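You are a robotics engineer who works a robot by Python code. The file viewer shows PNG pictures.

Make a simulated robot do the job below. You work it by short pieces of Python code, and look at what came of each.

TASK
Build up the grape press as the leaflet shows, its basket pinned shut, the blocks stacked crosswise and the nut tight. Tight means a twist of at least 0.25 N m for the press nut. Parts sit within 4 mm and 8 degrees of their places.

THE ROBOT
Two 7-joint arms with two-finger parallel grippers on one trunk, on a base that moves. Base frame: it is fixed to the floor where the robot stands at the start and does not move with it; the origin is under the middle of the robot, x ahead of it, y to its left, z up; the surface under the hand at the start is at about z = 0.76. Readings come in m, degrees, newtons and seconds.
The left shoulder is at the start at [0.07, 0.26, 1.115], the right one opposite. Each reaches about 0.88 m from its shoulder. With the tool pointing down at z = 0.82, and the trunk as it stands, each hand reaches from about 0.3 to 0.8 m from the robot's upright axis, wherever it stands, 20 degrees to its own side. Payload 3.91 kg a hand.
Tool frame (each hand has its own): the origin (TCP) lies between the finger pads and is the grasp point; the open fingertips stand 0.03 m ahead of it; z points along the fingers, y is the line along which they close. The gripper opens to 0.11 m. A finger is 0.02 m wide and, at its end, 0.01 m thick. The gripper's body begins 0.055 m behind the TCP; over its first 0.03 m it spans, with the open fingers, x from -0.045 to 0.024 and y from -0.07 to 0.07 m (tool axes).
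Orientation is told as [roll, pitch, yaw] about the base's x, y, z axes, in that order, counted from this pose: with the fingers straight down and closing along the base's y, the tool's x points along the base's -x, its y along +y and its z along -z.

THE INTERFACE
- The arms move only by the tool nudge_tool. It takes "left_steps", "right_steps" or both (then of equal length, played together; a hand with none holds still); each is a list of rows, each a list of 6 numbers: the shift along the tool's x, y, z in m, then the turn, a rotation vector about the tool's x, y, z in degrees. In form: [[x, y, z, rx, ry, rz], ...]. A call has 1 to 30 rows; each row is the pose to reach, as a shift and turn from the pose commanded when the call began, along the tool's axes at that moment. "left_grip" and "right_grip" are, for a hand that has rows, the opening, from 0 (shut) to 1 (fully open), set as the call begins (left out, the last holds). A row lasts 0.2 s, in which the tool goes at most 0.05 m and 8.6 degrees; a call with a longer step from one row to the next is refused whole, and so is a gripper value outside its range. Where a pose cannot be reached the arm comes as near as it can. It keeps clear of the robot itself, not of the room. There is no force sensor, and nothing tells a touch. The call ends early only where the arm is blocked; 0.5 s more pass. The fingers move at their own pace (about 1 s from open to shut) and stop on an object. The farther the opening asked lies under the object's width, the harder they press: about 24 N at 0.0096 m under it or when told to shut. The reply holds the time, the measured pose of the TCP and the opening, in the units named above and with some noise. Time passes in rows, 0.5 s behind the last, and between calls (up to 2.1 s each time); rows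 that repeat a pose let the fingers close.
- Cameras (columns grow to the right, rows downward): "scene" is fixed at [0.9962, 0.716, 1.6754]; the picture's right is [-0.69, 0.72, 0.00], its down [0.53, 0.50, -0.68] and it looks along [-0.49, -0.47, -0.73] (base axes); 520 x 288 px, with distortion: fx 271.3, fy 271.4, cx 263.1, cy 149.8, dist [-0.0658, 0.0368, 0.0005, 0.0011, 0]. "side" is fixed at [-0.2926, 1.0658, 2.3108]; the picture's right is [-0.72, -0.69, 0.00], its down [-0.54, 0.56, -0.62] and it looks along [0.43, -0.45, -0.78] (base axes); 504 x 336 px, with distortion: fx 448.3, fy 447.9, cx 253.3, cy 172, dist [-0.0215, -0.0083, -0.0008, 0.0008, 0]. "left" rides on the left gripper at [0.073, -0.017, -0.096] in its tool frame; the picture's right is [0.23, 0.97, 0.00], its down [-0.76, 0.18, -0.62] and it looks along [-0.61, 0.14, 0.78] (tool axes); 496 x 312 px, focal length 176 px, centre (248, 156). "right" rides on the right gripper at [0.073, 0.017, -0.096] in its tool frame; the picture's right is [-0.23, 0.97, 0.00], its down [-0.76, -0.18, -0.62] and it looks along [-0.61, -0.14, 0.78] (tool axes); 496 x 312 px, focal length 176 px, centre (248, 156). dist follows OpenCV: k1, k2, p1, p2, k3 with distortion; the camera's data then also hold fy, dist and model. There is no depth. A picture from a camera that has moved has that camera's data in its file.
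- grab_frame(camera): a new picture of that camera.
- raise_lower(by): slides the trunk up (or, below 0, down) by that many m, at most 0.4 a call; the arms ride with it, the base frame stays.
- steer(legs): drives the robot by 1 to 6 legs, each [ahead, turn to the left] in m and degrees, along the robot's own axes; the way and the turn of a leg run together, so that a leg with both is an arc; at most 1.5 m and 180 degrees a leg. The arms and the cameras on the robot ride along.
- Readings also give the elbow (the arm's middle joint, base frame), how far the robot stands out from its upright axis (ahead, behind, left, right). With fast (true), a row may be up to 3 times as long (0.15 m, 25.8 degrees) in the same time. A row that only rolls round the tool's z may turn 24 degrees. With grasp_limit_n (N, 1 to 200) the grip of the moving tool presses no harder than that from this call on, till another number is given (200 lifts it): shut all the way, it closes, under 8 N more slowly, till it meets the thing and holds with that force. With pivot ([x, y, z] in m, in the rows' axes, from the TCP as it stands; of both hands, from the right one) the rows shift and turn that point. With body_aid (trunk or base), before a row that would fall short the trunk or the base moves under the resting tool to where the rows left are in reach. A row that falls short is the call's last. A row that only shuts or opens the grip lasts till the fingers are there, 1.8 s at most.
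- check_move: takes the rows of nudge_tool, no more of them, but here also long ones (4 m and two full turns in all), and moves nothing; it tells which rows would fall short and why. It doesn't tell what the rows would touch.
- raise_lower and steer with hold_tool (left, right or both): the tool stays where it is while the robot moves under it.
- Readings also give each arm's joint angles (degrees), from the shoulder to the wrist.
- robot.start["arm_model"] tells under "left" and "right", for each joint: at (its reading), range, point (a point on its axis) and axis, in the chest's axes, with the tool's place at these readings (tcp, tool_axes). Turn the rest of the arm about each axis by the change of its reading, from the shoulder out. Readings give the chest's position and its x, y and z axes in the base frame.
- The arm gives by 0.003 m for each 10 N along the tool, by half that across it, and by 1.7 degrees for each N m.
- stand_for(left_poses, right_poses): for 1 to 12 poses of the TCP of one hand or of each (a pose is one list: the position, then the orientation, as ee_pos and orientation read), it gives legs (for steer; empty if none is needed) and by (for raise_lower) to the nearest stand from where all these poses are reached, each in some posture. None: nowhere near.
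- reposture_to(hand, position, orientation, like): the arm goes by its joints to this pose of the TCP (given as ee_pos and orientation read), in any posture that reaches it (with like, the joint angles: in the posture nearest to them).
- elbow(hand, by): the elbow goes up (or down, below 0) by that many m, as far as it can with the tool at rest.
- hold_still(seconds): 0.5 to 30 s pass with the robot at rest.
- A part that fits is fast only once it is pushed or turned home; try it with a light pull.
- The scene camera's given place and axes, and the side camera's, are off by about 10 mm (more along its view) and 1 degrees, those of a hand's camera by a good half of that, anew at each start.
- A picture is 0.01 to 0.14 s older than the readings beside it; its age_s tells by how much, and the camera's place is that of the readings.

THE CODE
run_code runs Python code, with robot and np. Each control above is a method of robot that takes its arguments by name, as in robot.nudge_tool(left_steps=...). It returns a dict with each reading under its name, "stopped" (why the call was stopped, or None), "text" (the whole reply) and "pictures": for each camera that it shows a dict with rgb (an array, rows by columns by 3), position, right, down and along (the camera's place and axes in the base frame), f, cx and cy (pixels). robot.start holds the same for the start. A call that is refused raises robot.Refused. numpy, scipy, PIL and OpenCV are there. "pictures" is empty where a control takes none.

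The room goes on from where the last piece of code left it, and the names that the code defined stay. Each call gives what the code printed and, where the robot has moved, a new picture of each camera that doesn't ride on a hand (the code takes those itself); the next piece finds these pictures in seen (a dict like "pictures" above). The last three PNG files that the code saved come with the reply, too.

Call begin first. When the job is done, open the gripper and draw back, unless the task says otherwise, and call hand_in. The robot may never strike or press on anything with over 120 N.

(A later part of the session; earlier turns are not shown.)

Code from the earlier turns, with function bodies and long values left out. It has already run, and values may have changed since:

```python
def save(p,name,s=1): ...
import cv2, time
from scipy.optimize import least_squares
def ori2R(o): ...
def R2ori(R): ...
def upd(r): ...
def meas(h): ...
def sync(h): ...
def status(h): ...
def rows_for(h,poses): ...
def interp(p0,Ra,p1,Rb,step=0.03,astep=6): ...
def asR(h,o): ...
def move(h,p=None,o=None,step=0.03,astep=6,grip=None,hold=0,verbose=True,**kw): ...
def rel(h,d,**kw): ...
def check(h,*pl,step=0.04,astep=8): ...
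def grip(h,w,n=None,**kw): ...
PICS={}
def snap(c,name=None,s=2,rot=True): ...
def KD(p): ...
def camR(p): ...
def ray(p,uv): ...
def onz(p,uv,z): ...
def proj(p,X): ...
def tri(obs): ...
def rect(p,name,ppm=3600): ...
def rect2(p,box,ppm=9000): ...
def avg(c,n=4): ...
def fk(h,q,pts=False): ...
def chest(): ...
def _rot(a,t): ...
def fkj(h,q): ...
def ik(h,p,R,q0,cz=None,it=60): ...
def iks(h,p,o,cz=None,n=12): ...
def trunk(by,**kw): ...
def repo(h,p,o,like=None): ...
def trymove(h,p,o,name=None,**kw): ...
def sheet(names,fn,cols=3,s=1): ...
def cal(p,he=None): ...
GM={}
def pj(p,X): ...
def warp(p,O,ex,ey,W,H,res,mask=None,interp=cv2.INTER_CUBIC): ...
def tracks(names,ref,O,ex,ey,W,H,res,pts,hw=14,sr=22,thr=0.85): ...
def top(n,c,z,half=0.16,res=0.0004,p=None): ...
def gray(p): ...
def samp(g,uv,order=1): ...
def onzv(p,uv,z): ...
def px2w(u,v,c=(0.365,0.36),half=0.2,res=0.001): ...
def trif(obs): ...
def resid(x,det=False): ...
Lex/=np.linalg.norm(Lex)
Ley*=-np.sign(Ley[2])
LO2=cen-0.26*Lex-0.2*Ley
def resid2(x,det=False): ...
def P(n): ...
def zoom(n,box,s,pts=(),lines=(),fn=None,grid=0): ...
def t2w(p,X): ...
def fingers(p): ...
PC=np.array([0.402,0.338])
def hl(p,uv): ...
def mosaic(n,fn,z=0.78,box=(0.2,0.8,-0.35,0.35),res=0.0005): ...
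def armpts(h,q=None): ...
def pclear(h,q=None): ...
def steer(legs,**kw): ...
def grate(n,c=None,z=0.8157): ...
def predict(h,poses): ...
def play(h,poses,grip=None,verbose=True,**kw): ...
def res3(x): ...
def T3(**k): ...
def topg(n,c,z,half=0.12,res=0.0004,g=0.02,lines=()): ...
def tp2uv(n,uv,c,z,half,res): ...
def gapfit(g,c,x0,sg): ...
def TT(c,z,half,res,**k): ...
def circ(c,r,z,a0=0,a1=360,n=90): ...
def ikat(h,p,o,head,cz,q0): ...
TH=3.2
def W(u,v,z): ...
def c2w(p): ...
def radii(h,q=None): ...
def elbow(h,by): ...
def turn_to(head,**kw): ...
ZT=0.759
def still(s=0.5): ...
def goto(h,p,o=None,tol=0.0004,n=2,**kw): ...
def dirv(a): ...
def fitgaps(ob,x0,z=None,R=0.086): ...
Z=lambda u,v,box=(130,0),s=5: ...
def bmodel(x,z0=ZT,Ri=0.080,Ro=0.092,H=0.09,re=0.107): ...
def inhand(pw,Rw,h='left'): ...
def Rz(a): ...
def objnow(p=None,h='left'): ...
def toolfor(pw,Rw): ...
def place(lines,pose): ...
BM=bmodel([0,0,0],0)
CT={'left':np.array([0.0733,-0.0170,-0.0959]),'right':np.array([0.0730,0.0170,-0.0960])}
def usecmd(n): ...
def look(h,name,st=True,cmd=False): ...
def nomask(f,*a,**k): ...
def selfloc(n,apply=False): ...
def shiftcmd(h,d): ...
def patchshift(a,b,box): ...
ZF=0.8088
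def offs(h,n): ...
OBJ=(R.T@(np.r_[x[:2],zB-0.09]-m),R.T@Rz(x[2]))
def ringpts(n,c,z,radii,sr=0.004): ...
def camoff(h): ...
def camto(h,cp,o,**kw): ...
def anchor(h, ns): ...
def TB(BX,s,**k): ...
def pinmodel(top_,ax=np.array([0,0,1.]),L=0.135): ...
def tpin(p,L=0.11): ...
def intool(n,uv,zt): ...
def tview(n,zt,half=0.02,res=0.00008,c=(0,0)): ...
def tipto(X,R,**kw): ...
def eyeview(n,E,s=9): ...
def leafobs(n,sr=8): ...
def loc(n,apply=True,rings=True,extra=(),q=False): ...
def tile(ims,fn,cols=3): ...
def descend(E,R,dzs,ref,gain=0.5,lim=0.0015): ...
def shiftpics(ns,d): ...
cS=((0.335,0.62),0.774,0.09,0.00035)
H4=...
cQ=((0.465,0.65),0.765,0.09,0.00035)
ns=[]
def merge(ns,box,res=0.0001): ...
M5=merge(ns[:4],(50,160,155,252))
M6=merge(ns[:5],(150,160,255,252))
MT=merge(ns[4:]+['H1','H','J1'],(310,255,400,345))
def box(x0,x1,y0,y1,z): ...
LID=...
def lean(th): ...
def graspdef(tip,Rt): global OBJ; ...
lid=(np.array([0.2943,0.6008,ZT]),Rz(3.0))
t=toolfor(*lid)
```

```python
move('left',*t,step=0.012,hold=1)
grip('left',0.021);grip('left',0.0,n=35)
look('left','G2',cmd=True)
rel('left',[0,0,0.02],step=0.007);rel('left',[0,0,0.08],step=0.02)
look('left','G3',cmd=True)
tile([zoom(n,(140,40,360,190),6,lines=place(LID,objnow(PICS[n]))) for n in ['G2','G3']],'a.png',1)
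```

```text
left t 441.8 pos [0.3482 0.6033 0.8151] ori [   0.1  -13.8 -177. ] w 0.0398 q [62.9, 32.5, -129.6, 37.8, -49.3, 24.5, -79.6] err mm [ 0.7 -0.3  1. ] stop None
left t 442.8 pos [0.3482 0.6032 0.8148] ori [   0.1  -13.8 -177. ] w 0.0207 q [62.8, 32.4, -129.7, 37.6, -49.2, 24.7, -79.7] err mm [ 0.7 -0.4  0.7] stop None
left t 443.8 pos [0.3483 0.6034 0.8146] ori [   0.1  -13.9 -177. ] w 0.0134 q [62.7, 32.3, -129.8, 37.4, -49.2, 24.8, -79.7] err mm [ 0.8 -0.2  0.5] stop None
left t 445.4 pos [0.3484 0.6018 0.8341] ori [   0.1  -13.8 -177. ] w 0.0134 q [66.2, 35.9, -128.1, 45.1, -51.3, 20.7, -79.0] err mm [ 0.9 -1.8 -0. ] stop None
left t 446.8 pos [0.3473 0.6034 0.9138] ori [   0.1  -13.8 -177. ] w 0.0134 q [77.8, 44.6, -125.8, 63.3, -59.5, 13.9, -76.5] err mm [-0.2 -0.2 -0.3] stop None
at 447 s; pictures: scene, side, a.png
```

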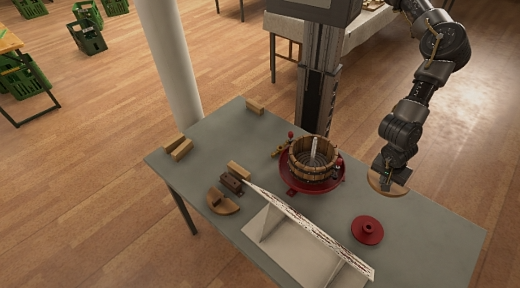

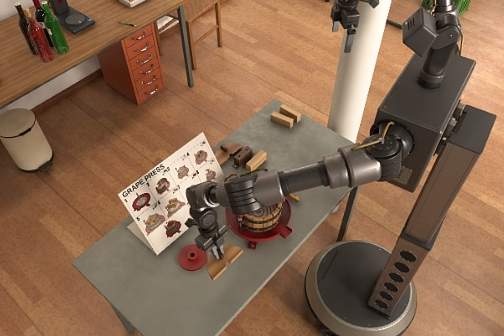

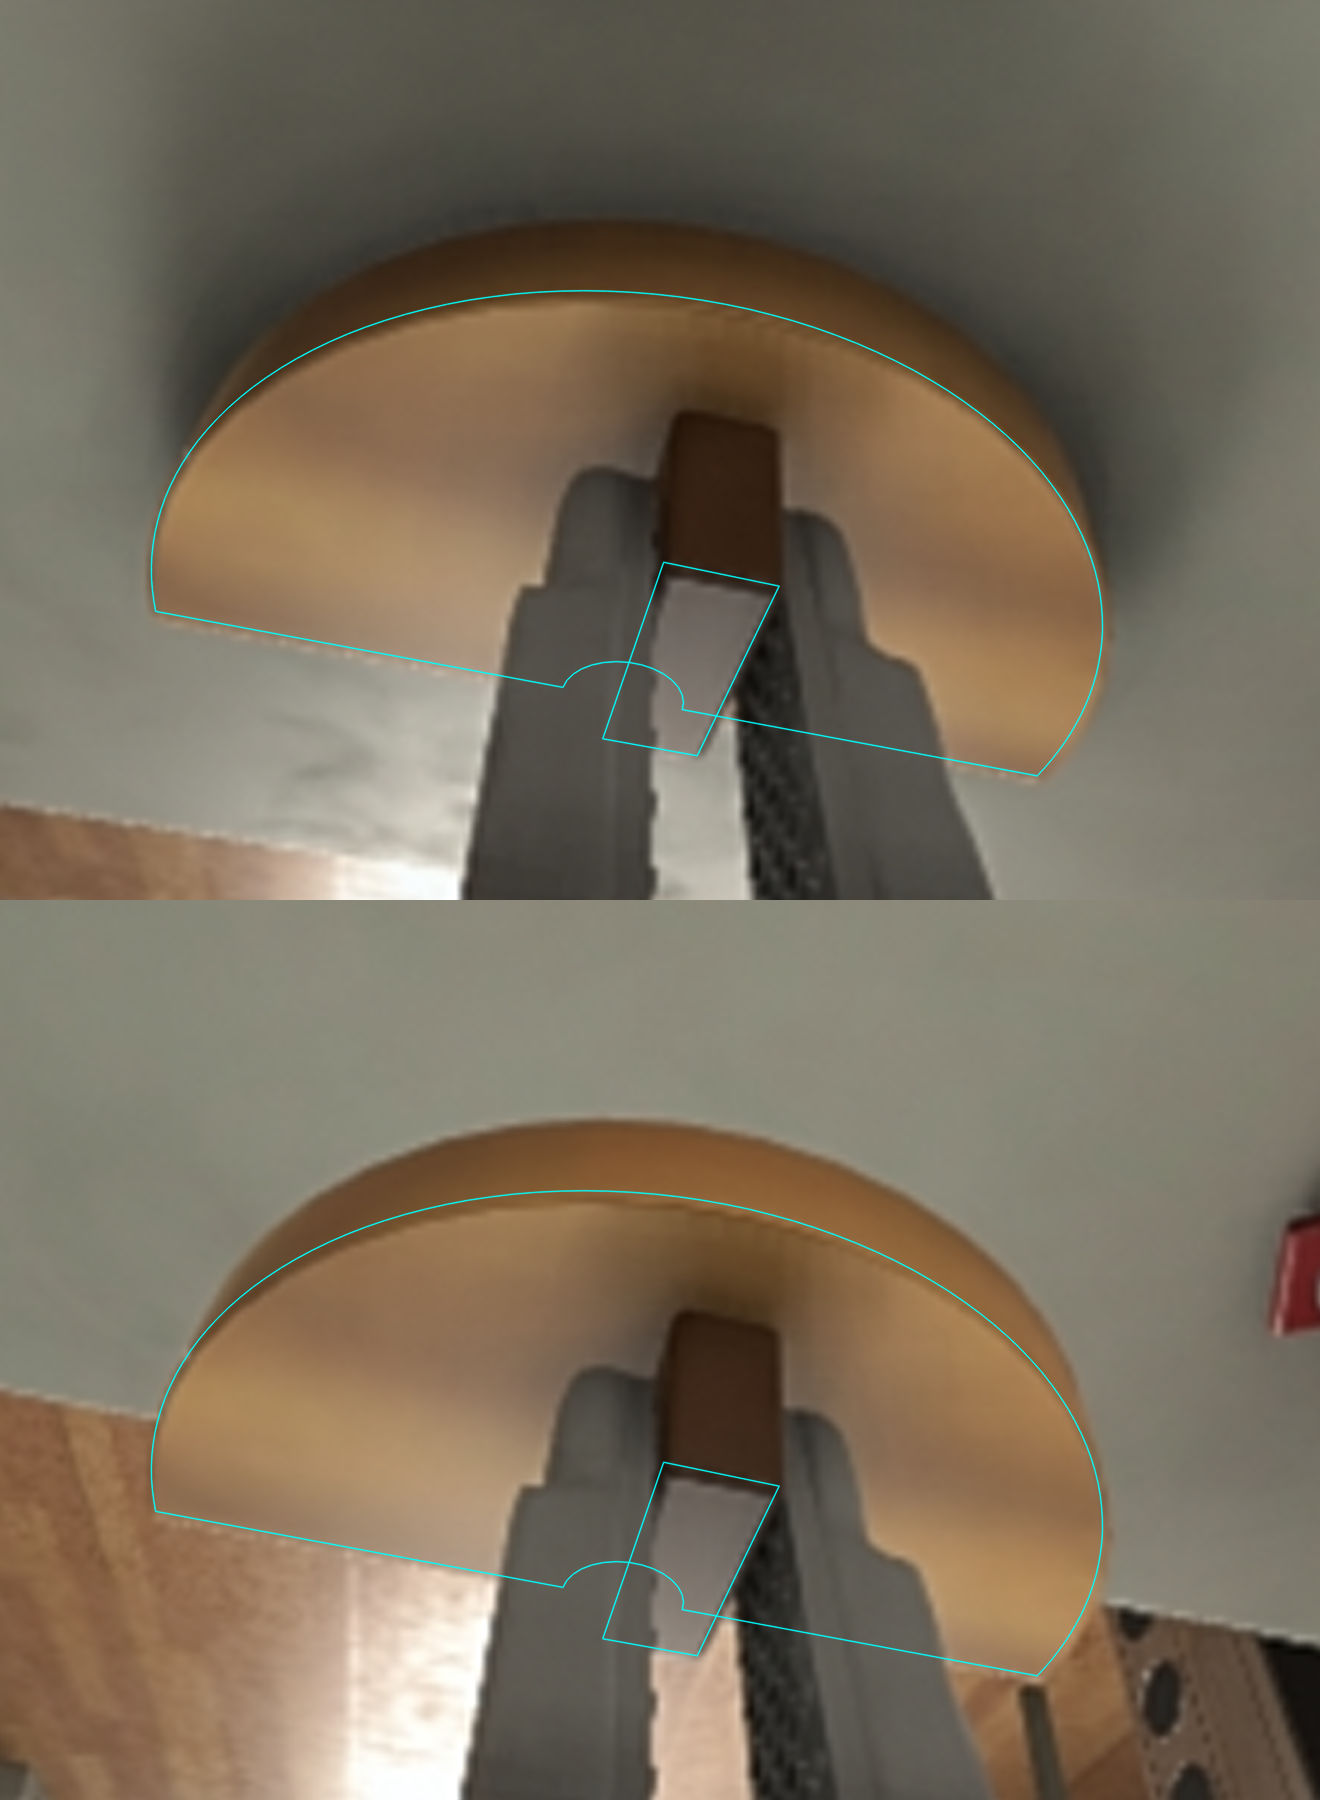

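```python
OBJ=(OBJ[0]+OBJ[1]@np.array([-0.0004,0.0002,0.0005]),OBJ[1])
RF=Rz(TH)
rel('left',[0.02,0,0.135])
move('left',*toolfor(W(0.012,0,0.995),RF));look('left','H0')
move('left',*toolfor(W(0.008,0,0.94),RF),step=0.02);look('left','H1')
move('left',*toolfor(W(0.003,0,0.908),RF),step=0.01);look('left','H2')
for n in ['H0','H1','H2']: offs('left',n);usecmd(n)
BK=place(BM[:7],(W(-0.0004,-0.0004,ZF),Rz(TH)))+place(BM[:7],(W(-0.0004,-0.0004,ZF),Rz(TH+180)))
SP=[circ(PC,0.0058,0.97,n=20)]
tile([zoom(n,(100,20,400,205),4.8,lines=BK+SP) for n in ['H1','H2']],'a.png',1)
```

```text
left t 448.7 pos [0.3677 0.6016 1.0508] ori [   0.1  -13.9 -177. ] w 0.0134 q [94.8, 49.6, -123.5, 74.9, -75.5, 14.5, -75.3] err mm [ 0.2 -2.   1.7] stop None
left t 451.4 pos [0.4672 0.3404 1.0508] ori [   0.1  -13.9 -176.5] w 0.0134 q [92.8, 21.2, -118.5, 81.0, -72.1, 17.6, -39.9] err mm [-0.4 -1.1  1.2] stop None
left t 453.0 pos [0.4627 0.3407 0.9941] ori [   0.   -14.  -176.5] w 0.0134 q [86.9, 19.9, -120.0, 76.3, -68.3, 14.7, -41.9] err mm [-0.9 -0.5 -0.5] stop None
left t 454.7 pos [0.4598 0.3395 0.9608] ori [   0.1  -14.  -176.5] w 0.0134 q [83.3, 19.0, -120.9, 73.5, -66.0, 13.2, -43.0] err mm [ 1.2 -1.5 -1.8] stop None
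read-cmd mm [-1.2 -1.4  0.5] [-0.1 -0.5  0.2] deg [ 0.09 -0.05  0.17] [-0.  -0.   0.3]
read-cmd mm [-2.   0.5  0.5] [-1.  -0.7 -0.5] deg [-0.03 -0.09  0.19] [-0.  -0.   0.3]
read-cmd mm [-0.5 -0.1 -0.6] [ 1.1 -1.4 -1.7] deg [-0.07 -0.1   0.24] [-0.  -0.   0.3]
at 455 s; pictures: scene, side, a.png
```

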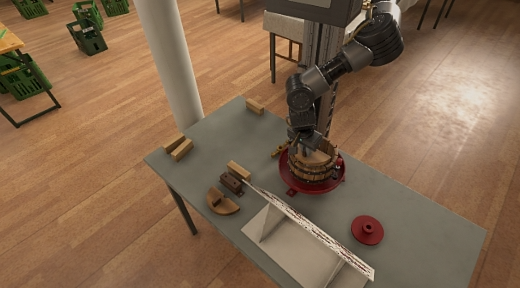

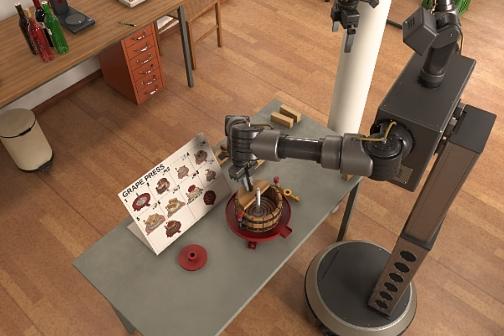

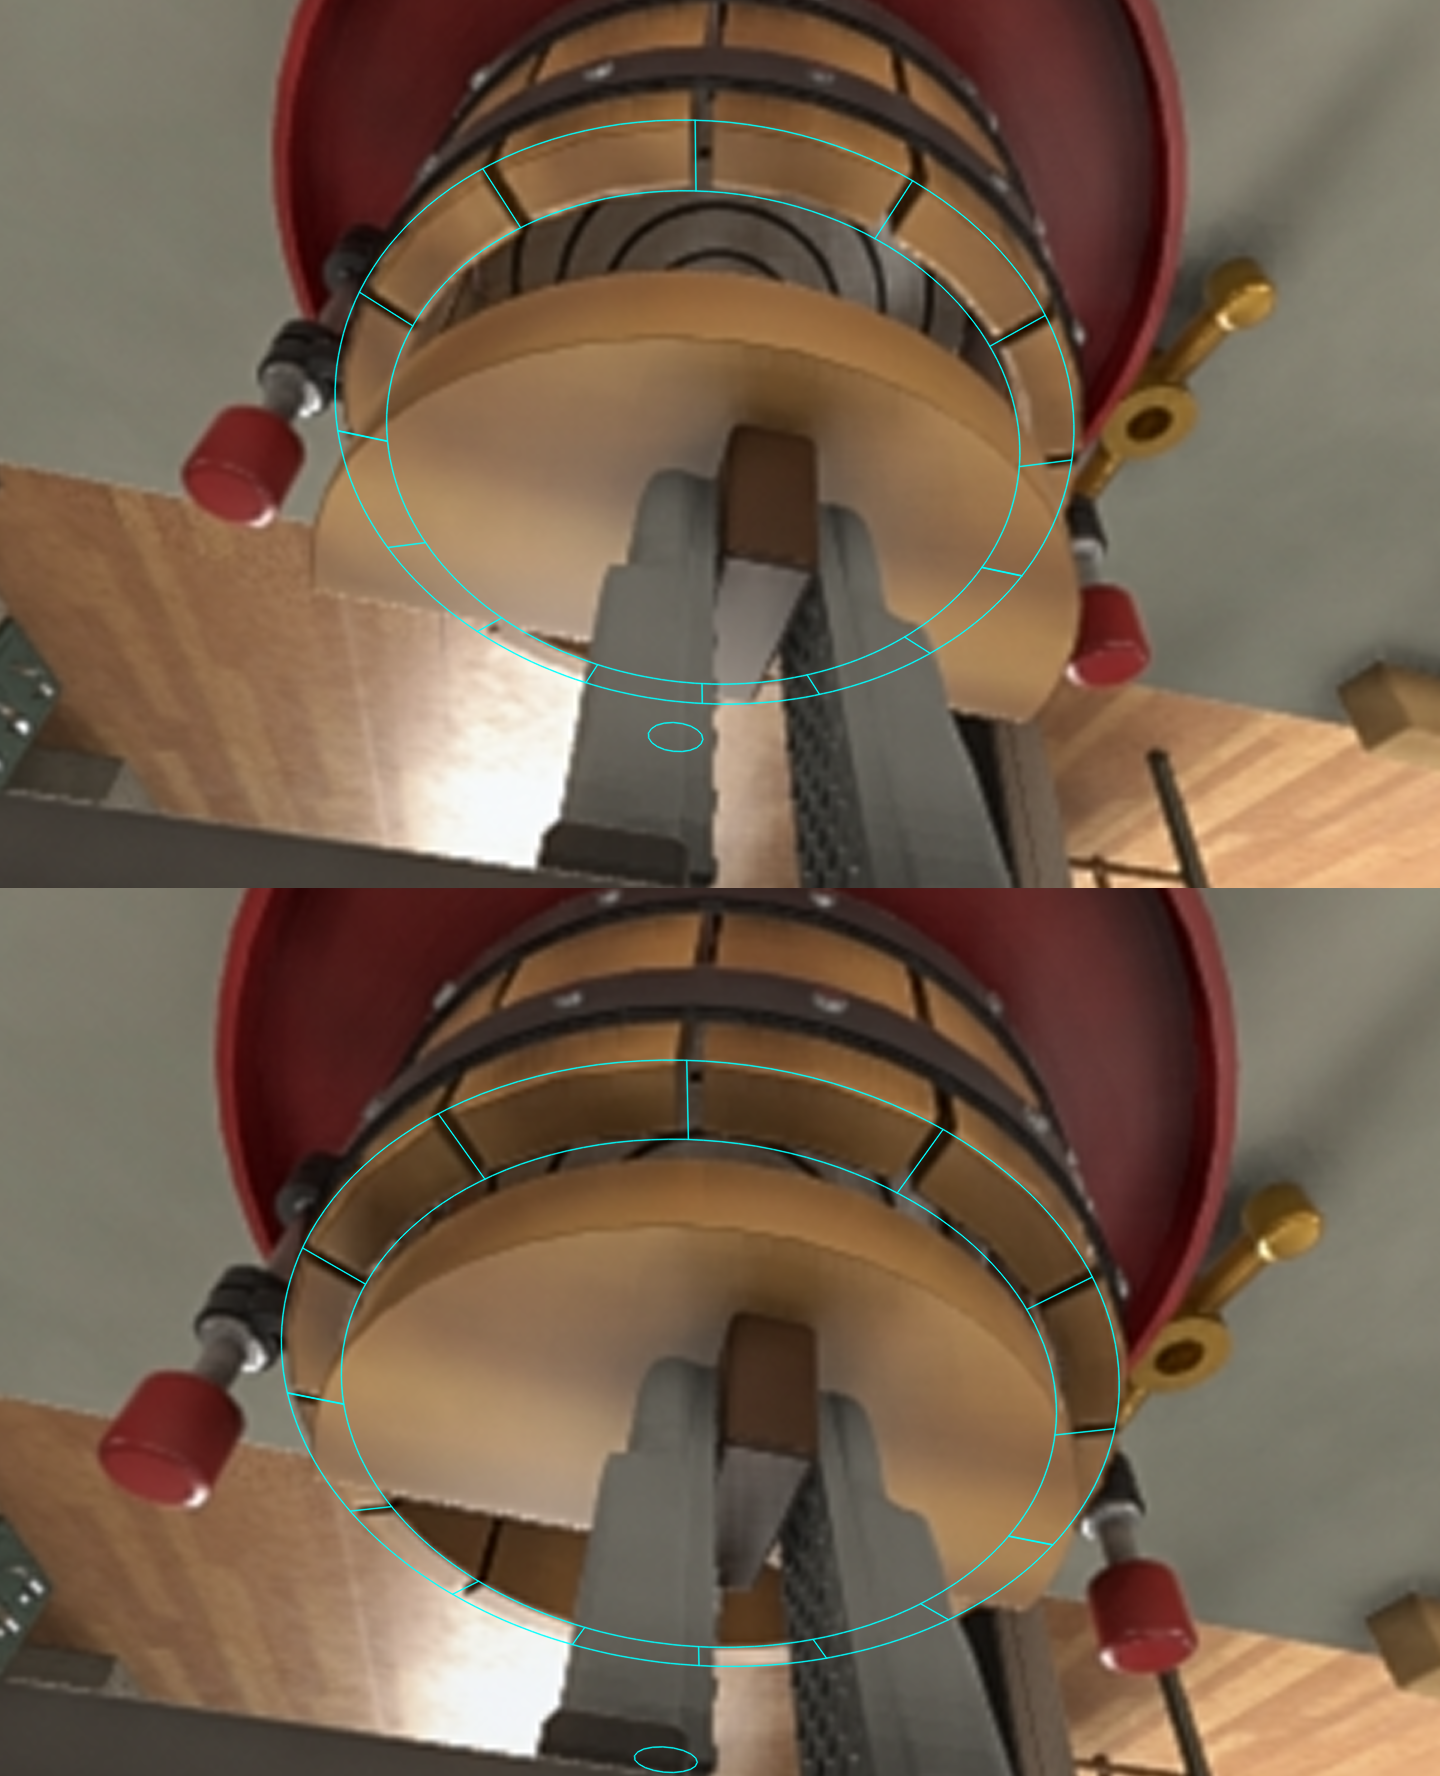

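```python
shiftcmd('left',np.array([0,0.0008,0]))
def rd(n):
    p=PICS[n];m,R=p['cmd'];pos,Rc_,tool=p.get('raw',(p['position'],camR(p),p['tool']))
    return ((pos-(m+R@CT['left']))+(tool[0]-m))/2
ims=[]
for z in [0.903,0.895,0.885,0.86,0.835,0.820]:
    move('left',*toolfor(W(0.0002,-0.0004,z),RF),step=0.006,verbose=False);look('left','H',cmd=True);e=rd('H');s=patchshift('H2','H',(248,104,274,140));print(z,(e*1000).round(1),s)
    if z in(0.895,0.82): ims.append(zoom('H',(80,20,420,205),4.4,lines=BK+place(LID[:1],objnow(PICS['H']))))
    if e[2]>0.0028 or np.abs(s[:2]).max()>0.8: print('resistance');ims.append(zoom('H',(80,20,420,205),4.4,lines=BK));break
tile(ims,'a.png',1)
```

```text
0.903 [-0.1 -1.6 -1. ] [0.01 0.12 0.98]
0.895 [ 0.2 -0.9  0.1] [-0.04  0.13  0.96]
0.885 [-0.6 -1.1 -1.2] [-0.01  0.19  0.96]
0.86 [-0.4  0.  -0.2] [0.14 0.81 0.82]
resistance
at 461 s; pictures: scene, side, a.png
```

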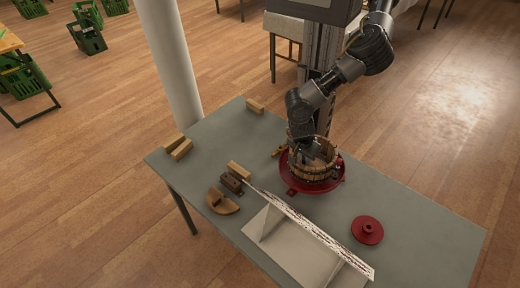

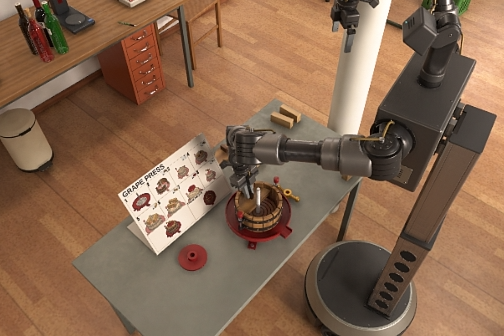

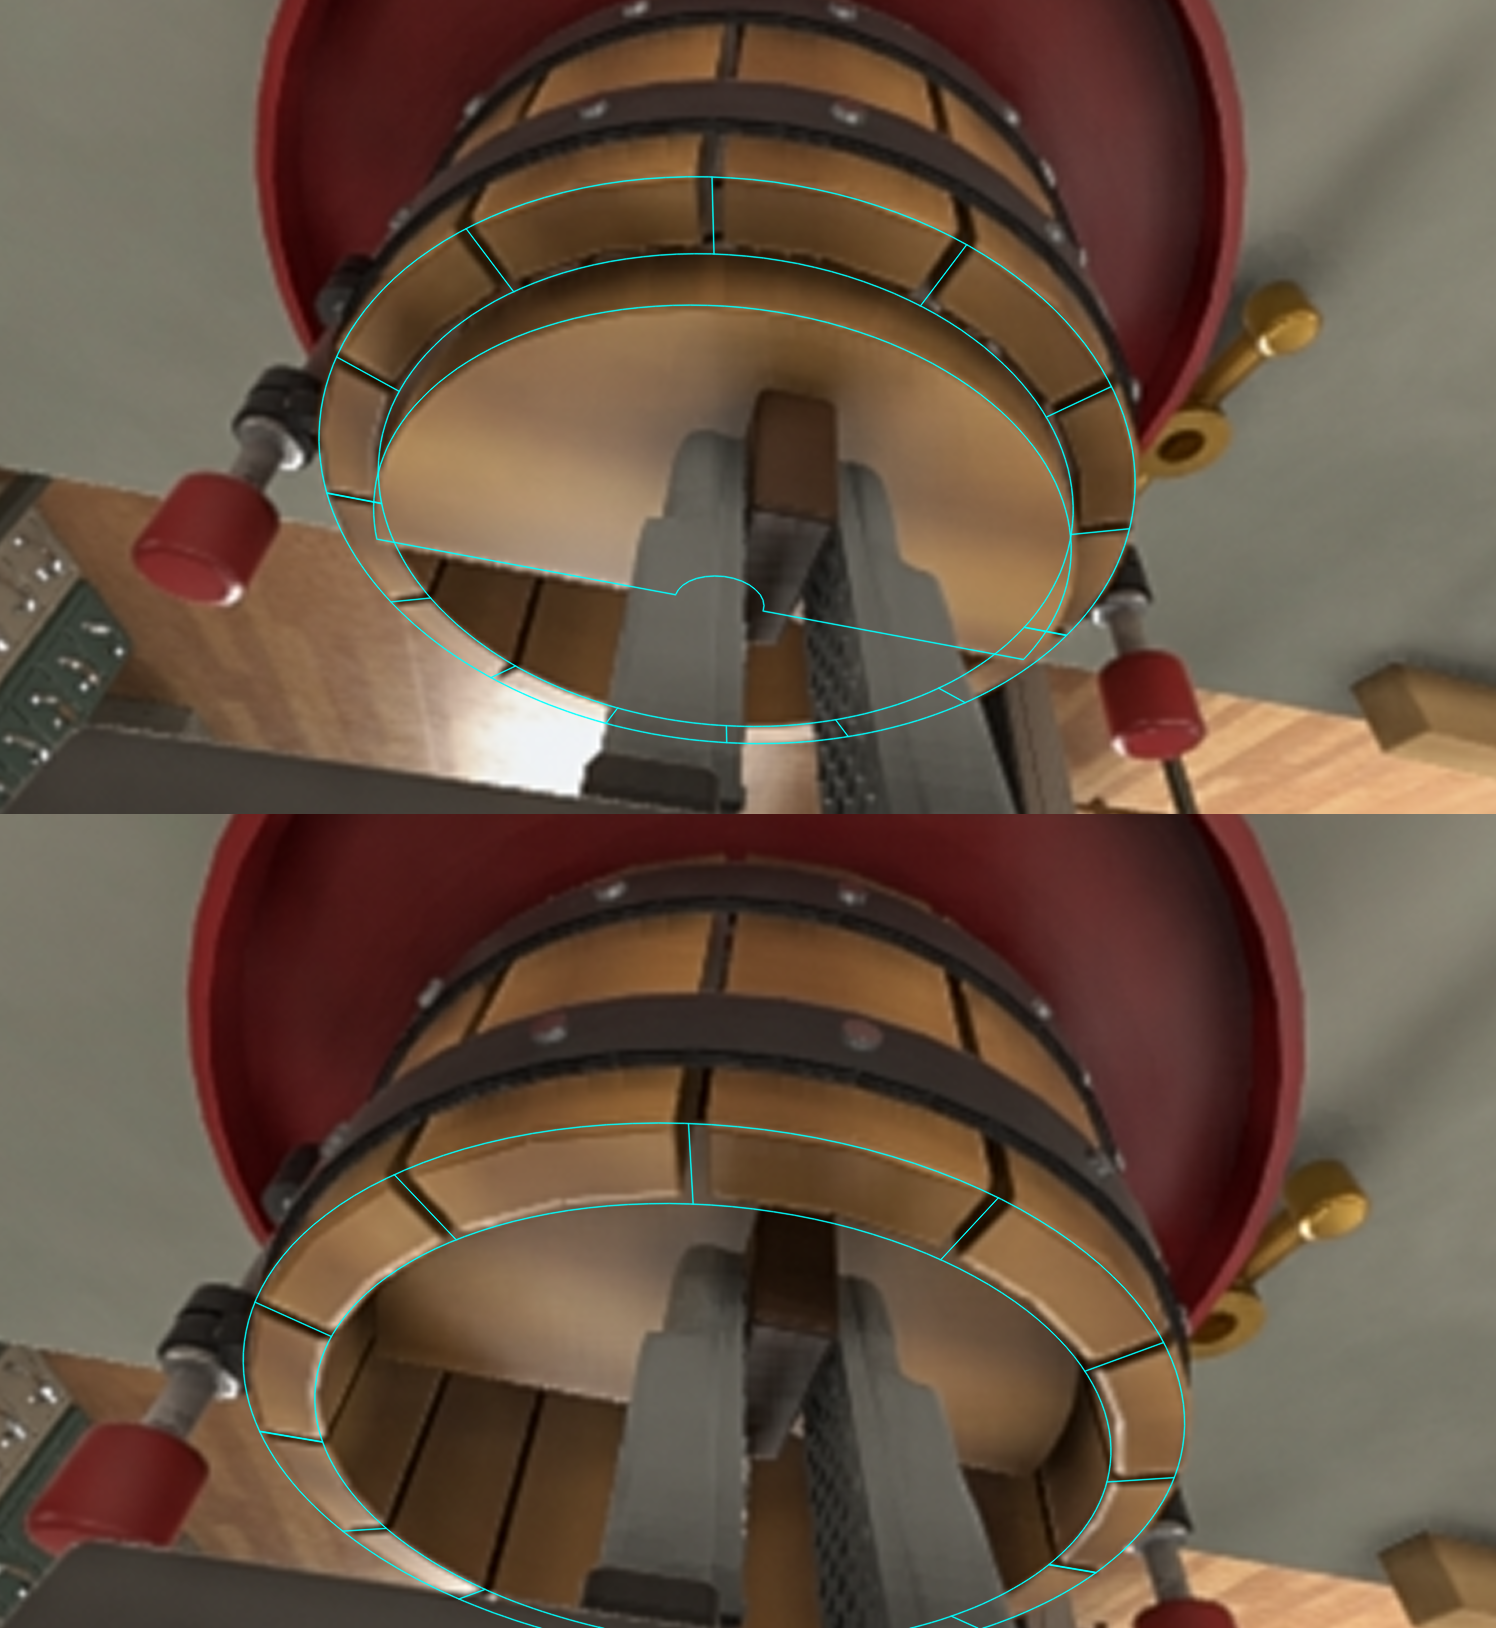

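```python
PICS['H3']=PICS['H']
for z in [0.84,0.825,0.818,0.8155,0.813,0.811]:
    move('left',*toolfor(W(0.0002,-0.0004,z),RF),step=0.005,verbose=False);look('left','H',cmd=True);e=rd('H');print(z,(e*1000).round(1),patchshift('H3','H',(250,134,272,168)))
    if e[2]>0.0022: print('resistance');break
tile([zoom('H',(40,20,460,215),3.6,lines=BK+place(LID[:1],objnow(PICS['H'])))],'a.png',1)
tile([zoom(snap('scene'),(265,105,365,205),7),zoom(snap('side'),(210,150,310,250),7)],'b.png',2)
```

```text
0.84 [-0.4 -0.4 -0.6] [0.02 0.28 0.71]
0.825 [-0.8  0.1  0.1] [0.     8.     0.0682]
0.818 [-0.3 -1.2  0. ] [1.     8.     0.0585]
0.8155 [-1.5 -0.7  0.3] [3.     8.     0.1092]
0.813 [-1.5 -0.7  2.7] [4.     8.     0.1003]
resistance
at 467 s; pictures: scene, side, a.png, b.png
```

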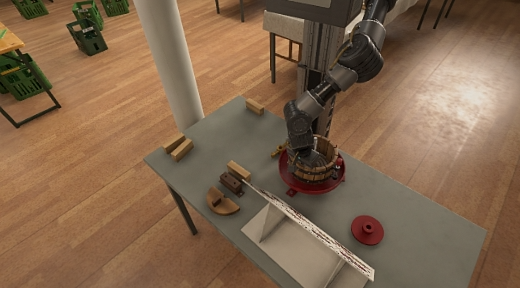

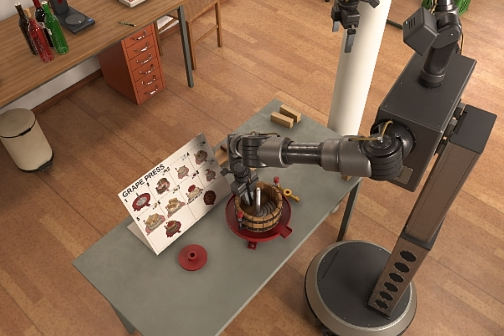

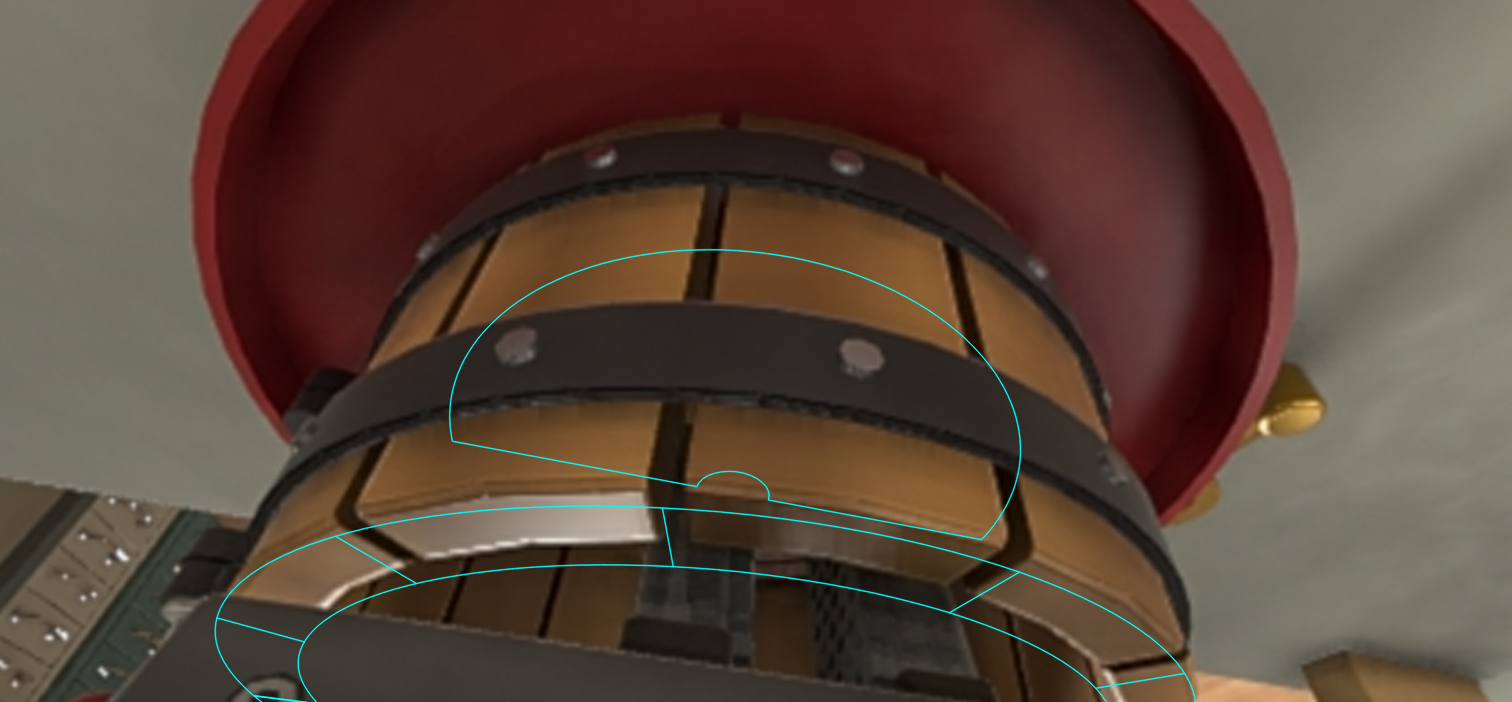

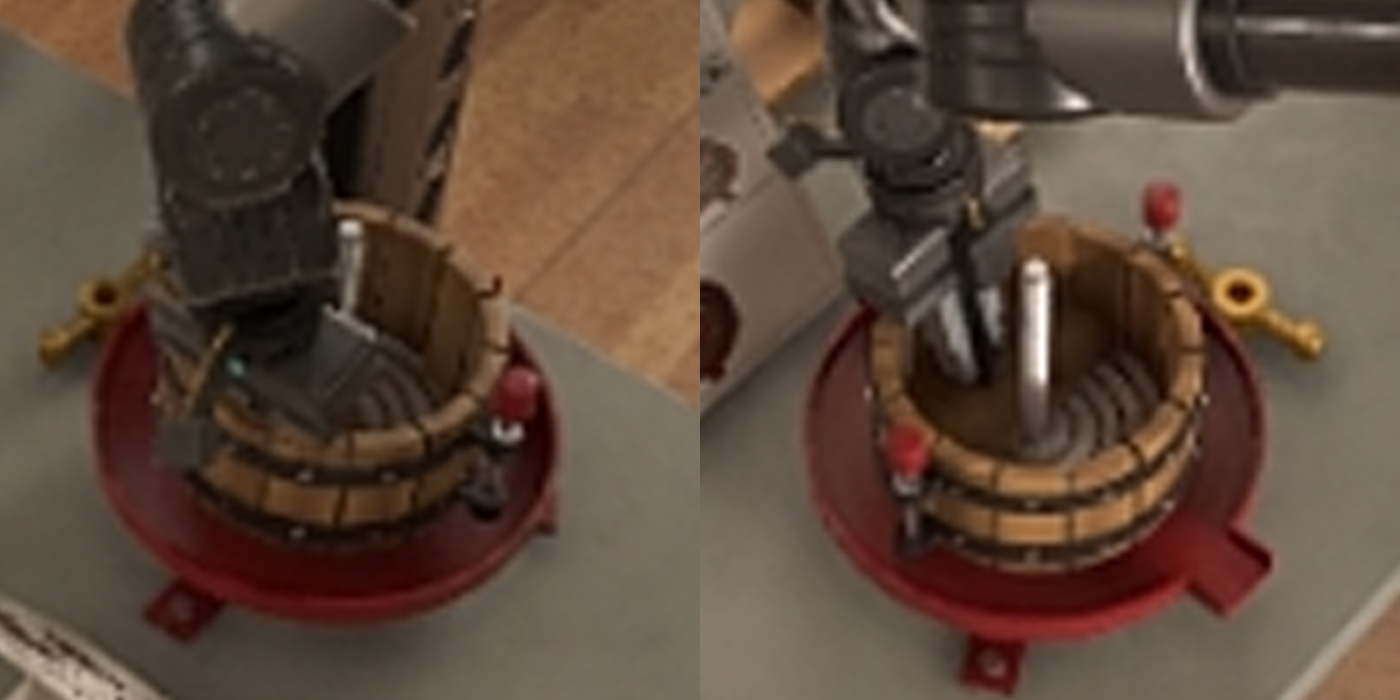

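```python
move('left',*toolfor(W(0.0002,-0.0004,0.8153),RF),step=0.005,verbose=False)
grip('left',0.024)
rel('left',[0,0,0.05],step=0.012);rel('left',[0.005,0,0.12],step=0.025)
move('left',[0.42,0.36,1.03],[0,0,-90],grip=0.1/0.11);look('left','K1',cmd=True);loc('K1')
def lidpose(u,v,a): return (W(u,v,0.8157),Rz(TH+a))
tile([topg('K1',PC,0.8307,0.1,0.0002,g=0.01,lines=place(LID[:1],lidpose(0,0,0))),zoom('K1',(100,0,400,200),3.3)],'a.png')
```

```text
left t 468.6 pos [0.4549 0.3373 0.8691] ori [   0.   -14.  -176.5] w 0.0245 q [72.9, 13.2, -124.5, 57.5, -59.3, 13.8, -49.2] err mm [-0.9 -3.1 -0.8] stop None
left t 470.0 pos [0.4544 0.3381 0.9185] ori [   0.   -13.9 -176.5] w 0.0245 q [78.3, 17.2, -121.6, 67.8, -63.3, 11.8, -45.5] err mm [-1.4 -2.3 -1.4] stop None
left t 471.5 pos [0.458  0.34   1.0407] ori [   0.   -13.9 -176.4] w 0.0245 q [91.5, 22.1, -117.9, 82.4, -71.8, 15.7, -39.1] err mm [-2.8 -0.4  0.8] stop None
left t 475.0 pos [0.42   0.3588 1.0299] ori [  0.3   0.1 -89.6] w 0.1 q [86.2, 36.4, -107.9, 104.7, -71.1, -8.2, 55.5] err mm [ 0.  -1.2 -0.1] stop None
K1 true-assumed mm [-0.09 -1.77 -0.75] deg [ 0.05 -0.14  0.08] n 20 157 res 0.04
at 476 s; pictures: scene, side, a.png
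```

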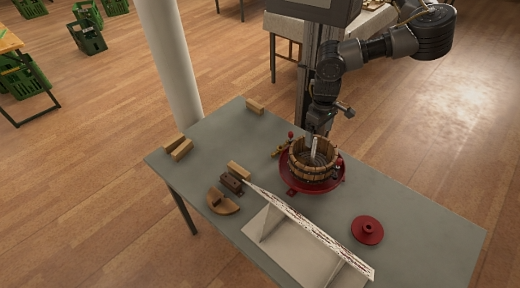

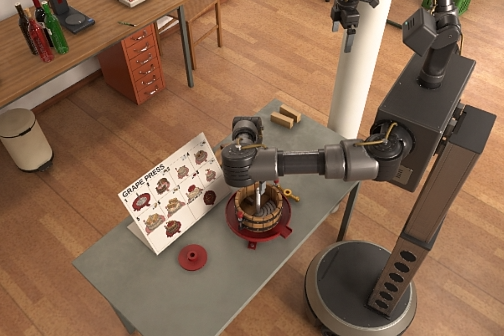

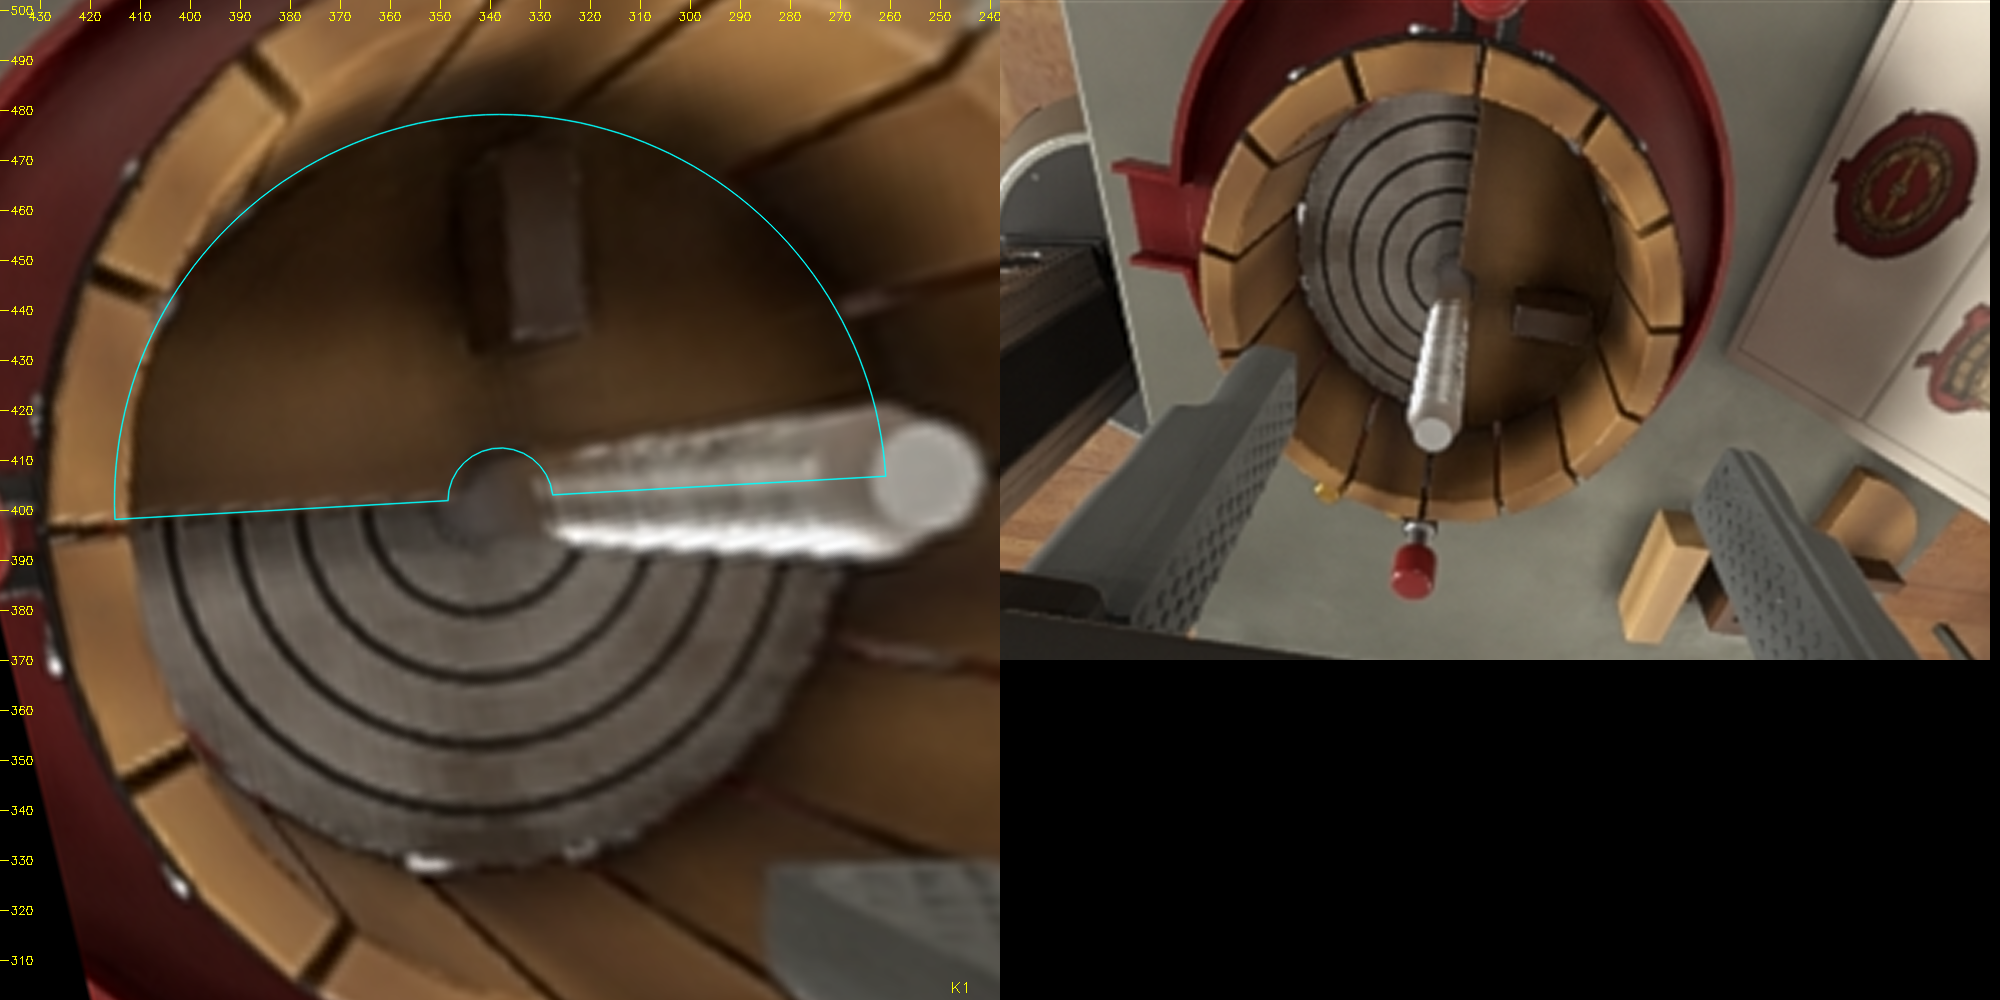

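```python
lid=(np.array([0.712,0.178,ZT]),Rz(3.0))
tile([topg(n,(0.745,0.178),0.774,0.09,0.00035,g=0.01,lines=place(LID[:1],lid)) for n in ['Q2','N7','N8']],'a.png')
graspdef([0.046,0,0.026],lean(14));t=toolfor(*lid);print(t[0],R2ori(t[1]))
for head,cz in [(-30,1.3),(-40,1.3),(-40,1.22),(-50,1.3),(-50,1.22)]:
    print(head,cz,ikat('left',t[0],R2ori(t[1]),head,cz,[80,30,-115,50,-60,15,-30]),ikat('left',t[0]+[0,0,0.12],R2ori(t[1]),head,cz,[80,30,-115,50,-60,15,-30]))
```

```text
[0.7652 0.1808 0.8141] [   0.  -14. -177.]
-30 1.3 (array([  67.,   26., -147.,    9.,  -14.,   73.,   -9.]), np.float64(0.1613), 0, array([0.53, 0.17, 1.14])) (array([  86.,   30., -147.,   28.,  -62.,   59.,  -49.]), np.float64(0.0283), 0, array([0.57, 0.17, 1.25]))
-40 1.3 (array([  69.,   40., -140.,   23.,  -48.,   55.,  -43.]), np.float64(0.0), 7, array([0.58, 0.16, 1.17])) (array([  87.,   51., -124.,   40.,  -76.,   34.,  -58.]), np.float64(0.0), 8, array([0.6 , 0.21, 1.27]))
-40 1.22 (array([  80.,   48., -125.,   34.,  -71.,   38.,  -58.]), np.float64(0.0), 13, array([0.59, 0.19, 1.16])) (array([ 101.,   54., -131.,   48.,  -82.,   34.,  -57.]), np.float64(0.0), 2, array([0.59, 0.22, 1.25]))
-50 1.3 (array([  62.,   58., -115.,   30.,  -61.,   39.,  -57.]), np.float64(0.0), 23, array([0.6 , 0.16, 1.18])) (array([  85.,   71., -114.,   51.,  -78.,   24.,  -58.]), np.float64(0.0), 6, array([0.61, 0.23, 1.27]))
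-50 1.22 (array([  75.,   68., -110.,   46.,  -73.,   26.,  -58.]), np.float64(0.0), 11, array([0.61, 0.21, 1.17])) (array([ 109.,   73., -130.,   57.,  -84.,   25.,  -57.]), np.float64(0.0208), 0, array([0.6 , 0.24, 1.24]))
at 476 s; pictures: a.png
```

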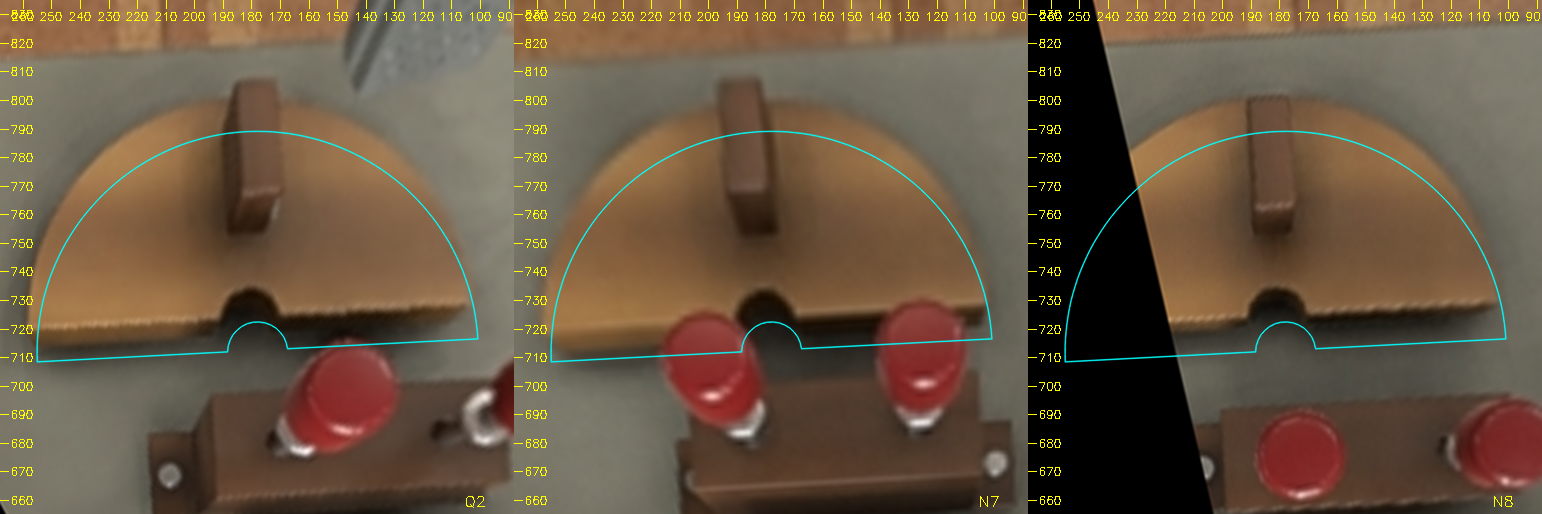

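```python
lid=(np.array([0.7235,0.1805,ZT]),Rz(3.1));t=toolfor(*lid)
move('left',[0.34,0.44,1.14],[0,0,-110],grip=0.04/0.11)
turn_to(-50);trunk(-0.11);status('left')
move('left',[0.62,0.05,0.99],[0,0,-177]);look('left','G0')
move('left',t[0]+[-0.02,0,0.11],[0,-8,-177]);look('left','G1')
move('left',t[0]+[0,0,0.045],t[1],step=0.02);look('left','G2');anchor('left',['G0','G1','G2'])
zoom('G2',(130,0,380,210),5,lines=place(LID,lid),fn='a.png');
```

```text
left t 477.4 pos [0.3402 0.438  1.1391] ori [   0.2    0.2 -109.7] w 0.0403 q [109.4, 53.5, -119.7, 124.4, -72.0, 1.5, 36.4] err mm [ 0.2 -2.  -0.9] stop None
base [-0.001, -0.0001, -50.3] [0.0023, -0.0005, 1.4082] None
pillar 0.296 0.233
chest [0.0006, 0.0007, 1.2993] None
left t 482.6 pos [ 0.5459 -0.096   1.0312] ori [  -0.1    0.3 -172.4] w 0.0403 q [109.5, 53.2, -119.8, 124.3, -72.3, 1.6, 36.1] err mm [0. 0. 0.] stop None
left t 484.4 pos [0.6184 0.0497 0.9888] ori [  -0.1    0.1 -177. ] w 0.0403 q [108.6, 79.1, -122.6, 118.4, -75.9, -3.7, 1.0] err mm [-1.6 -0.3 -1.2] stop None
left t 487.4 pos [0.7566 0.1812 0.9215] ori [   0.2   -7.9 -177.3] w 0.0403 q [94.6, 78.0, -125.7, 68.4, -66.4, 17.6, -45.2] err mm [-0.1 -2.2 -2.6] stop None
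left t 489.4 pos [0.7771 0.1807 0.8573] ori [  -0.3  -13.9 -177. ] w 0.0403 q [74.8, 62.5, -127.6, 40.6, -59.1, 39.7, -51.2] err mm [ 0.4 -2.7 -1.8] stop None
anchor [-0.8  -1.18 -1.8 ] [ 0.09 -0.06 -0.17] sd [0.97 1.37 0.62]
at 490 s; pictures: scene, side, a.png
```

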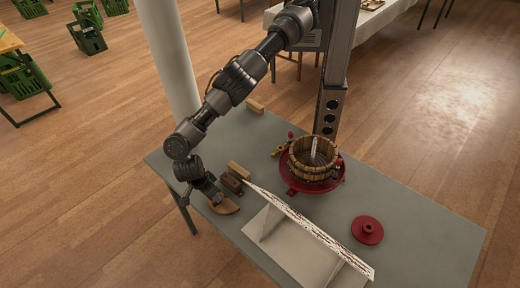

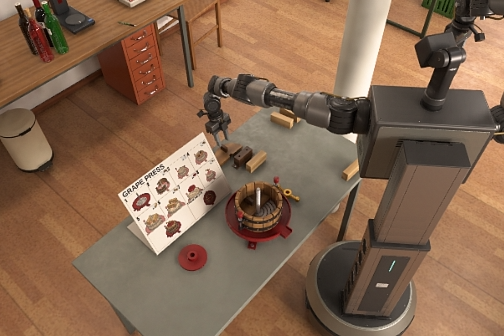

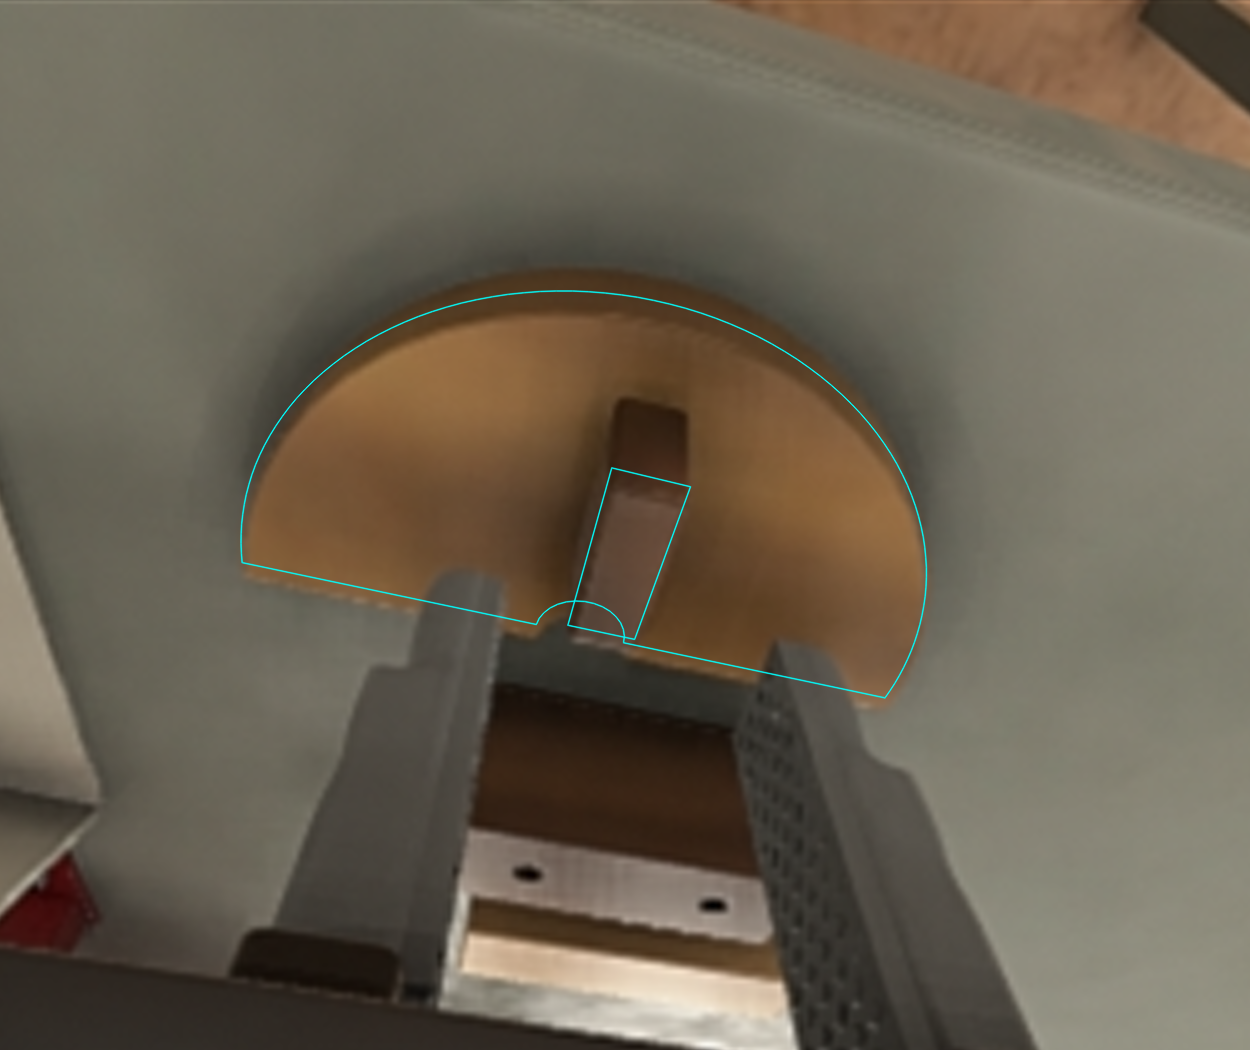

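```python
def fitpose(ob,pose,dz=False):
    a0=np.degrees(np.arctan2(pose[1][1,0],pose[1][0,0]))
    def mk(x): return (pose[0]+np.array([x[0],x[1],x[3] if dz else 0]),Rz(a0+x[2]))
    def r(x):
        p,R=mk(x);return np.r_[np.ravel([pj(P(n),p+R@np.array(X))[0]-uv for n,X,uv in ob]),x[3]*100]
    f=least_squares(r,np.zeros(4));print('dpose',f.x*[1000,1000,1,1000],'res',f.fun[:-1].round(1));return mk(f.x)
lid=fitpose([('G2',[0.0005,0.0772,0.015],Z(243,575)),('G2',[0.0005,-0.0772,0.015],Z(886,708)),('G2',[0.0635,0.0065,0.044],Z(611,488)),('G2',[0.0635,-0.0065,0.044],Z(688,506))],lid)
a=zoom('G2',(130,30,380,170),5,lines=place(LID,lid))
t=toolfor(*lid)
move('left',*t,step=0.012,hold=1)
look('left','G2',cmd=True)
tile([a,zoom('G2',(130,40,380,180),5,lines=place(LID,lid))],'a.png',1)
```

```text
dpose [-3.4081 -1.1137  0.119   0.    ] res [ 0.9  0.1 -0.9 -0.2 -0.  -0.2  0.  -0.2]
left t 491.5 pos [0.7738 0.1809 0.8143] ori [   0.   -14.4 -176.5] w 0.0403 q [65.4, 57.6, -127.3, 32.3, -51.8, 46.1, -47.9] err mm [ 0.5 -1.5  0.2] stop None
at 492 s; pictures: scene, side, a.png
```

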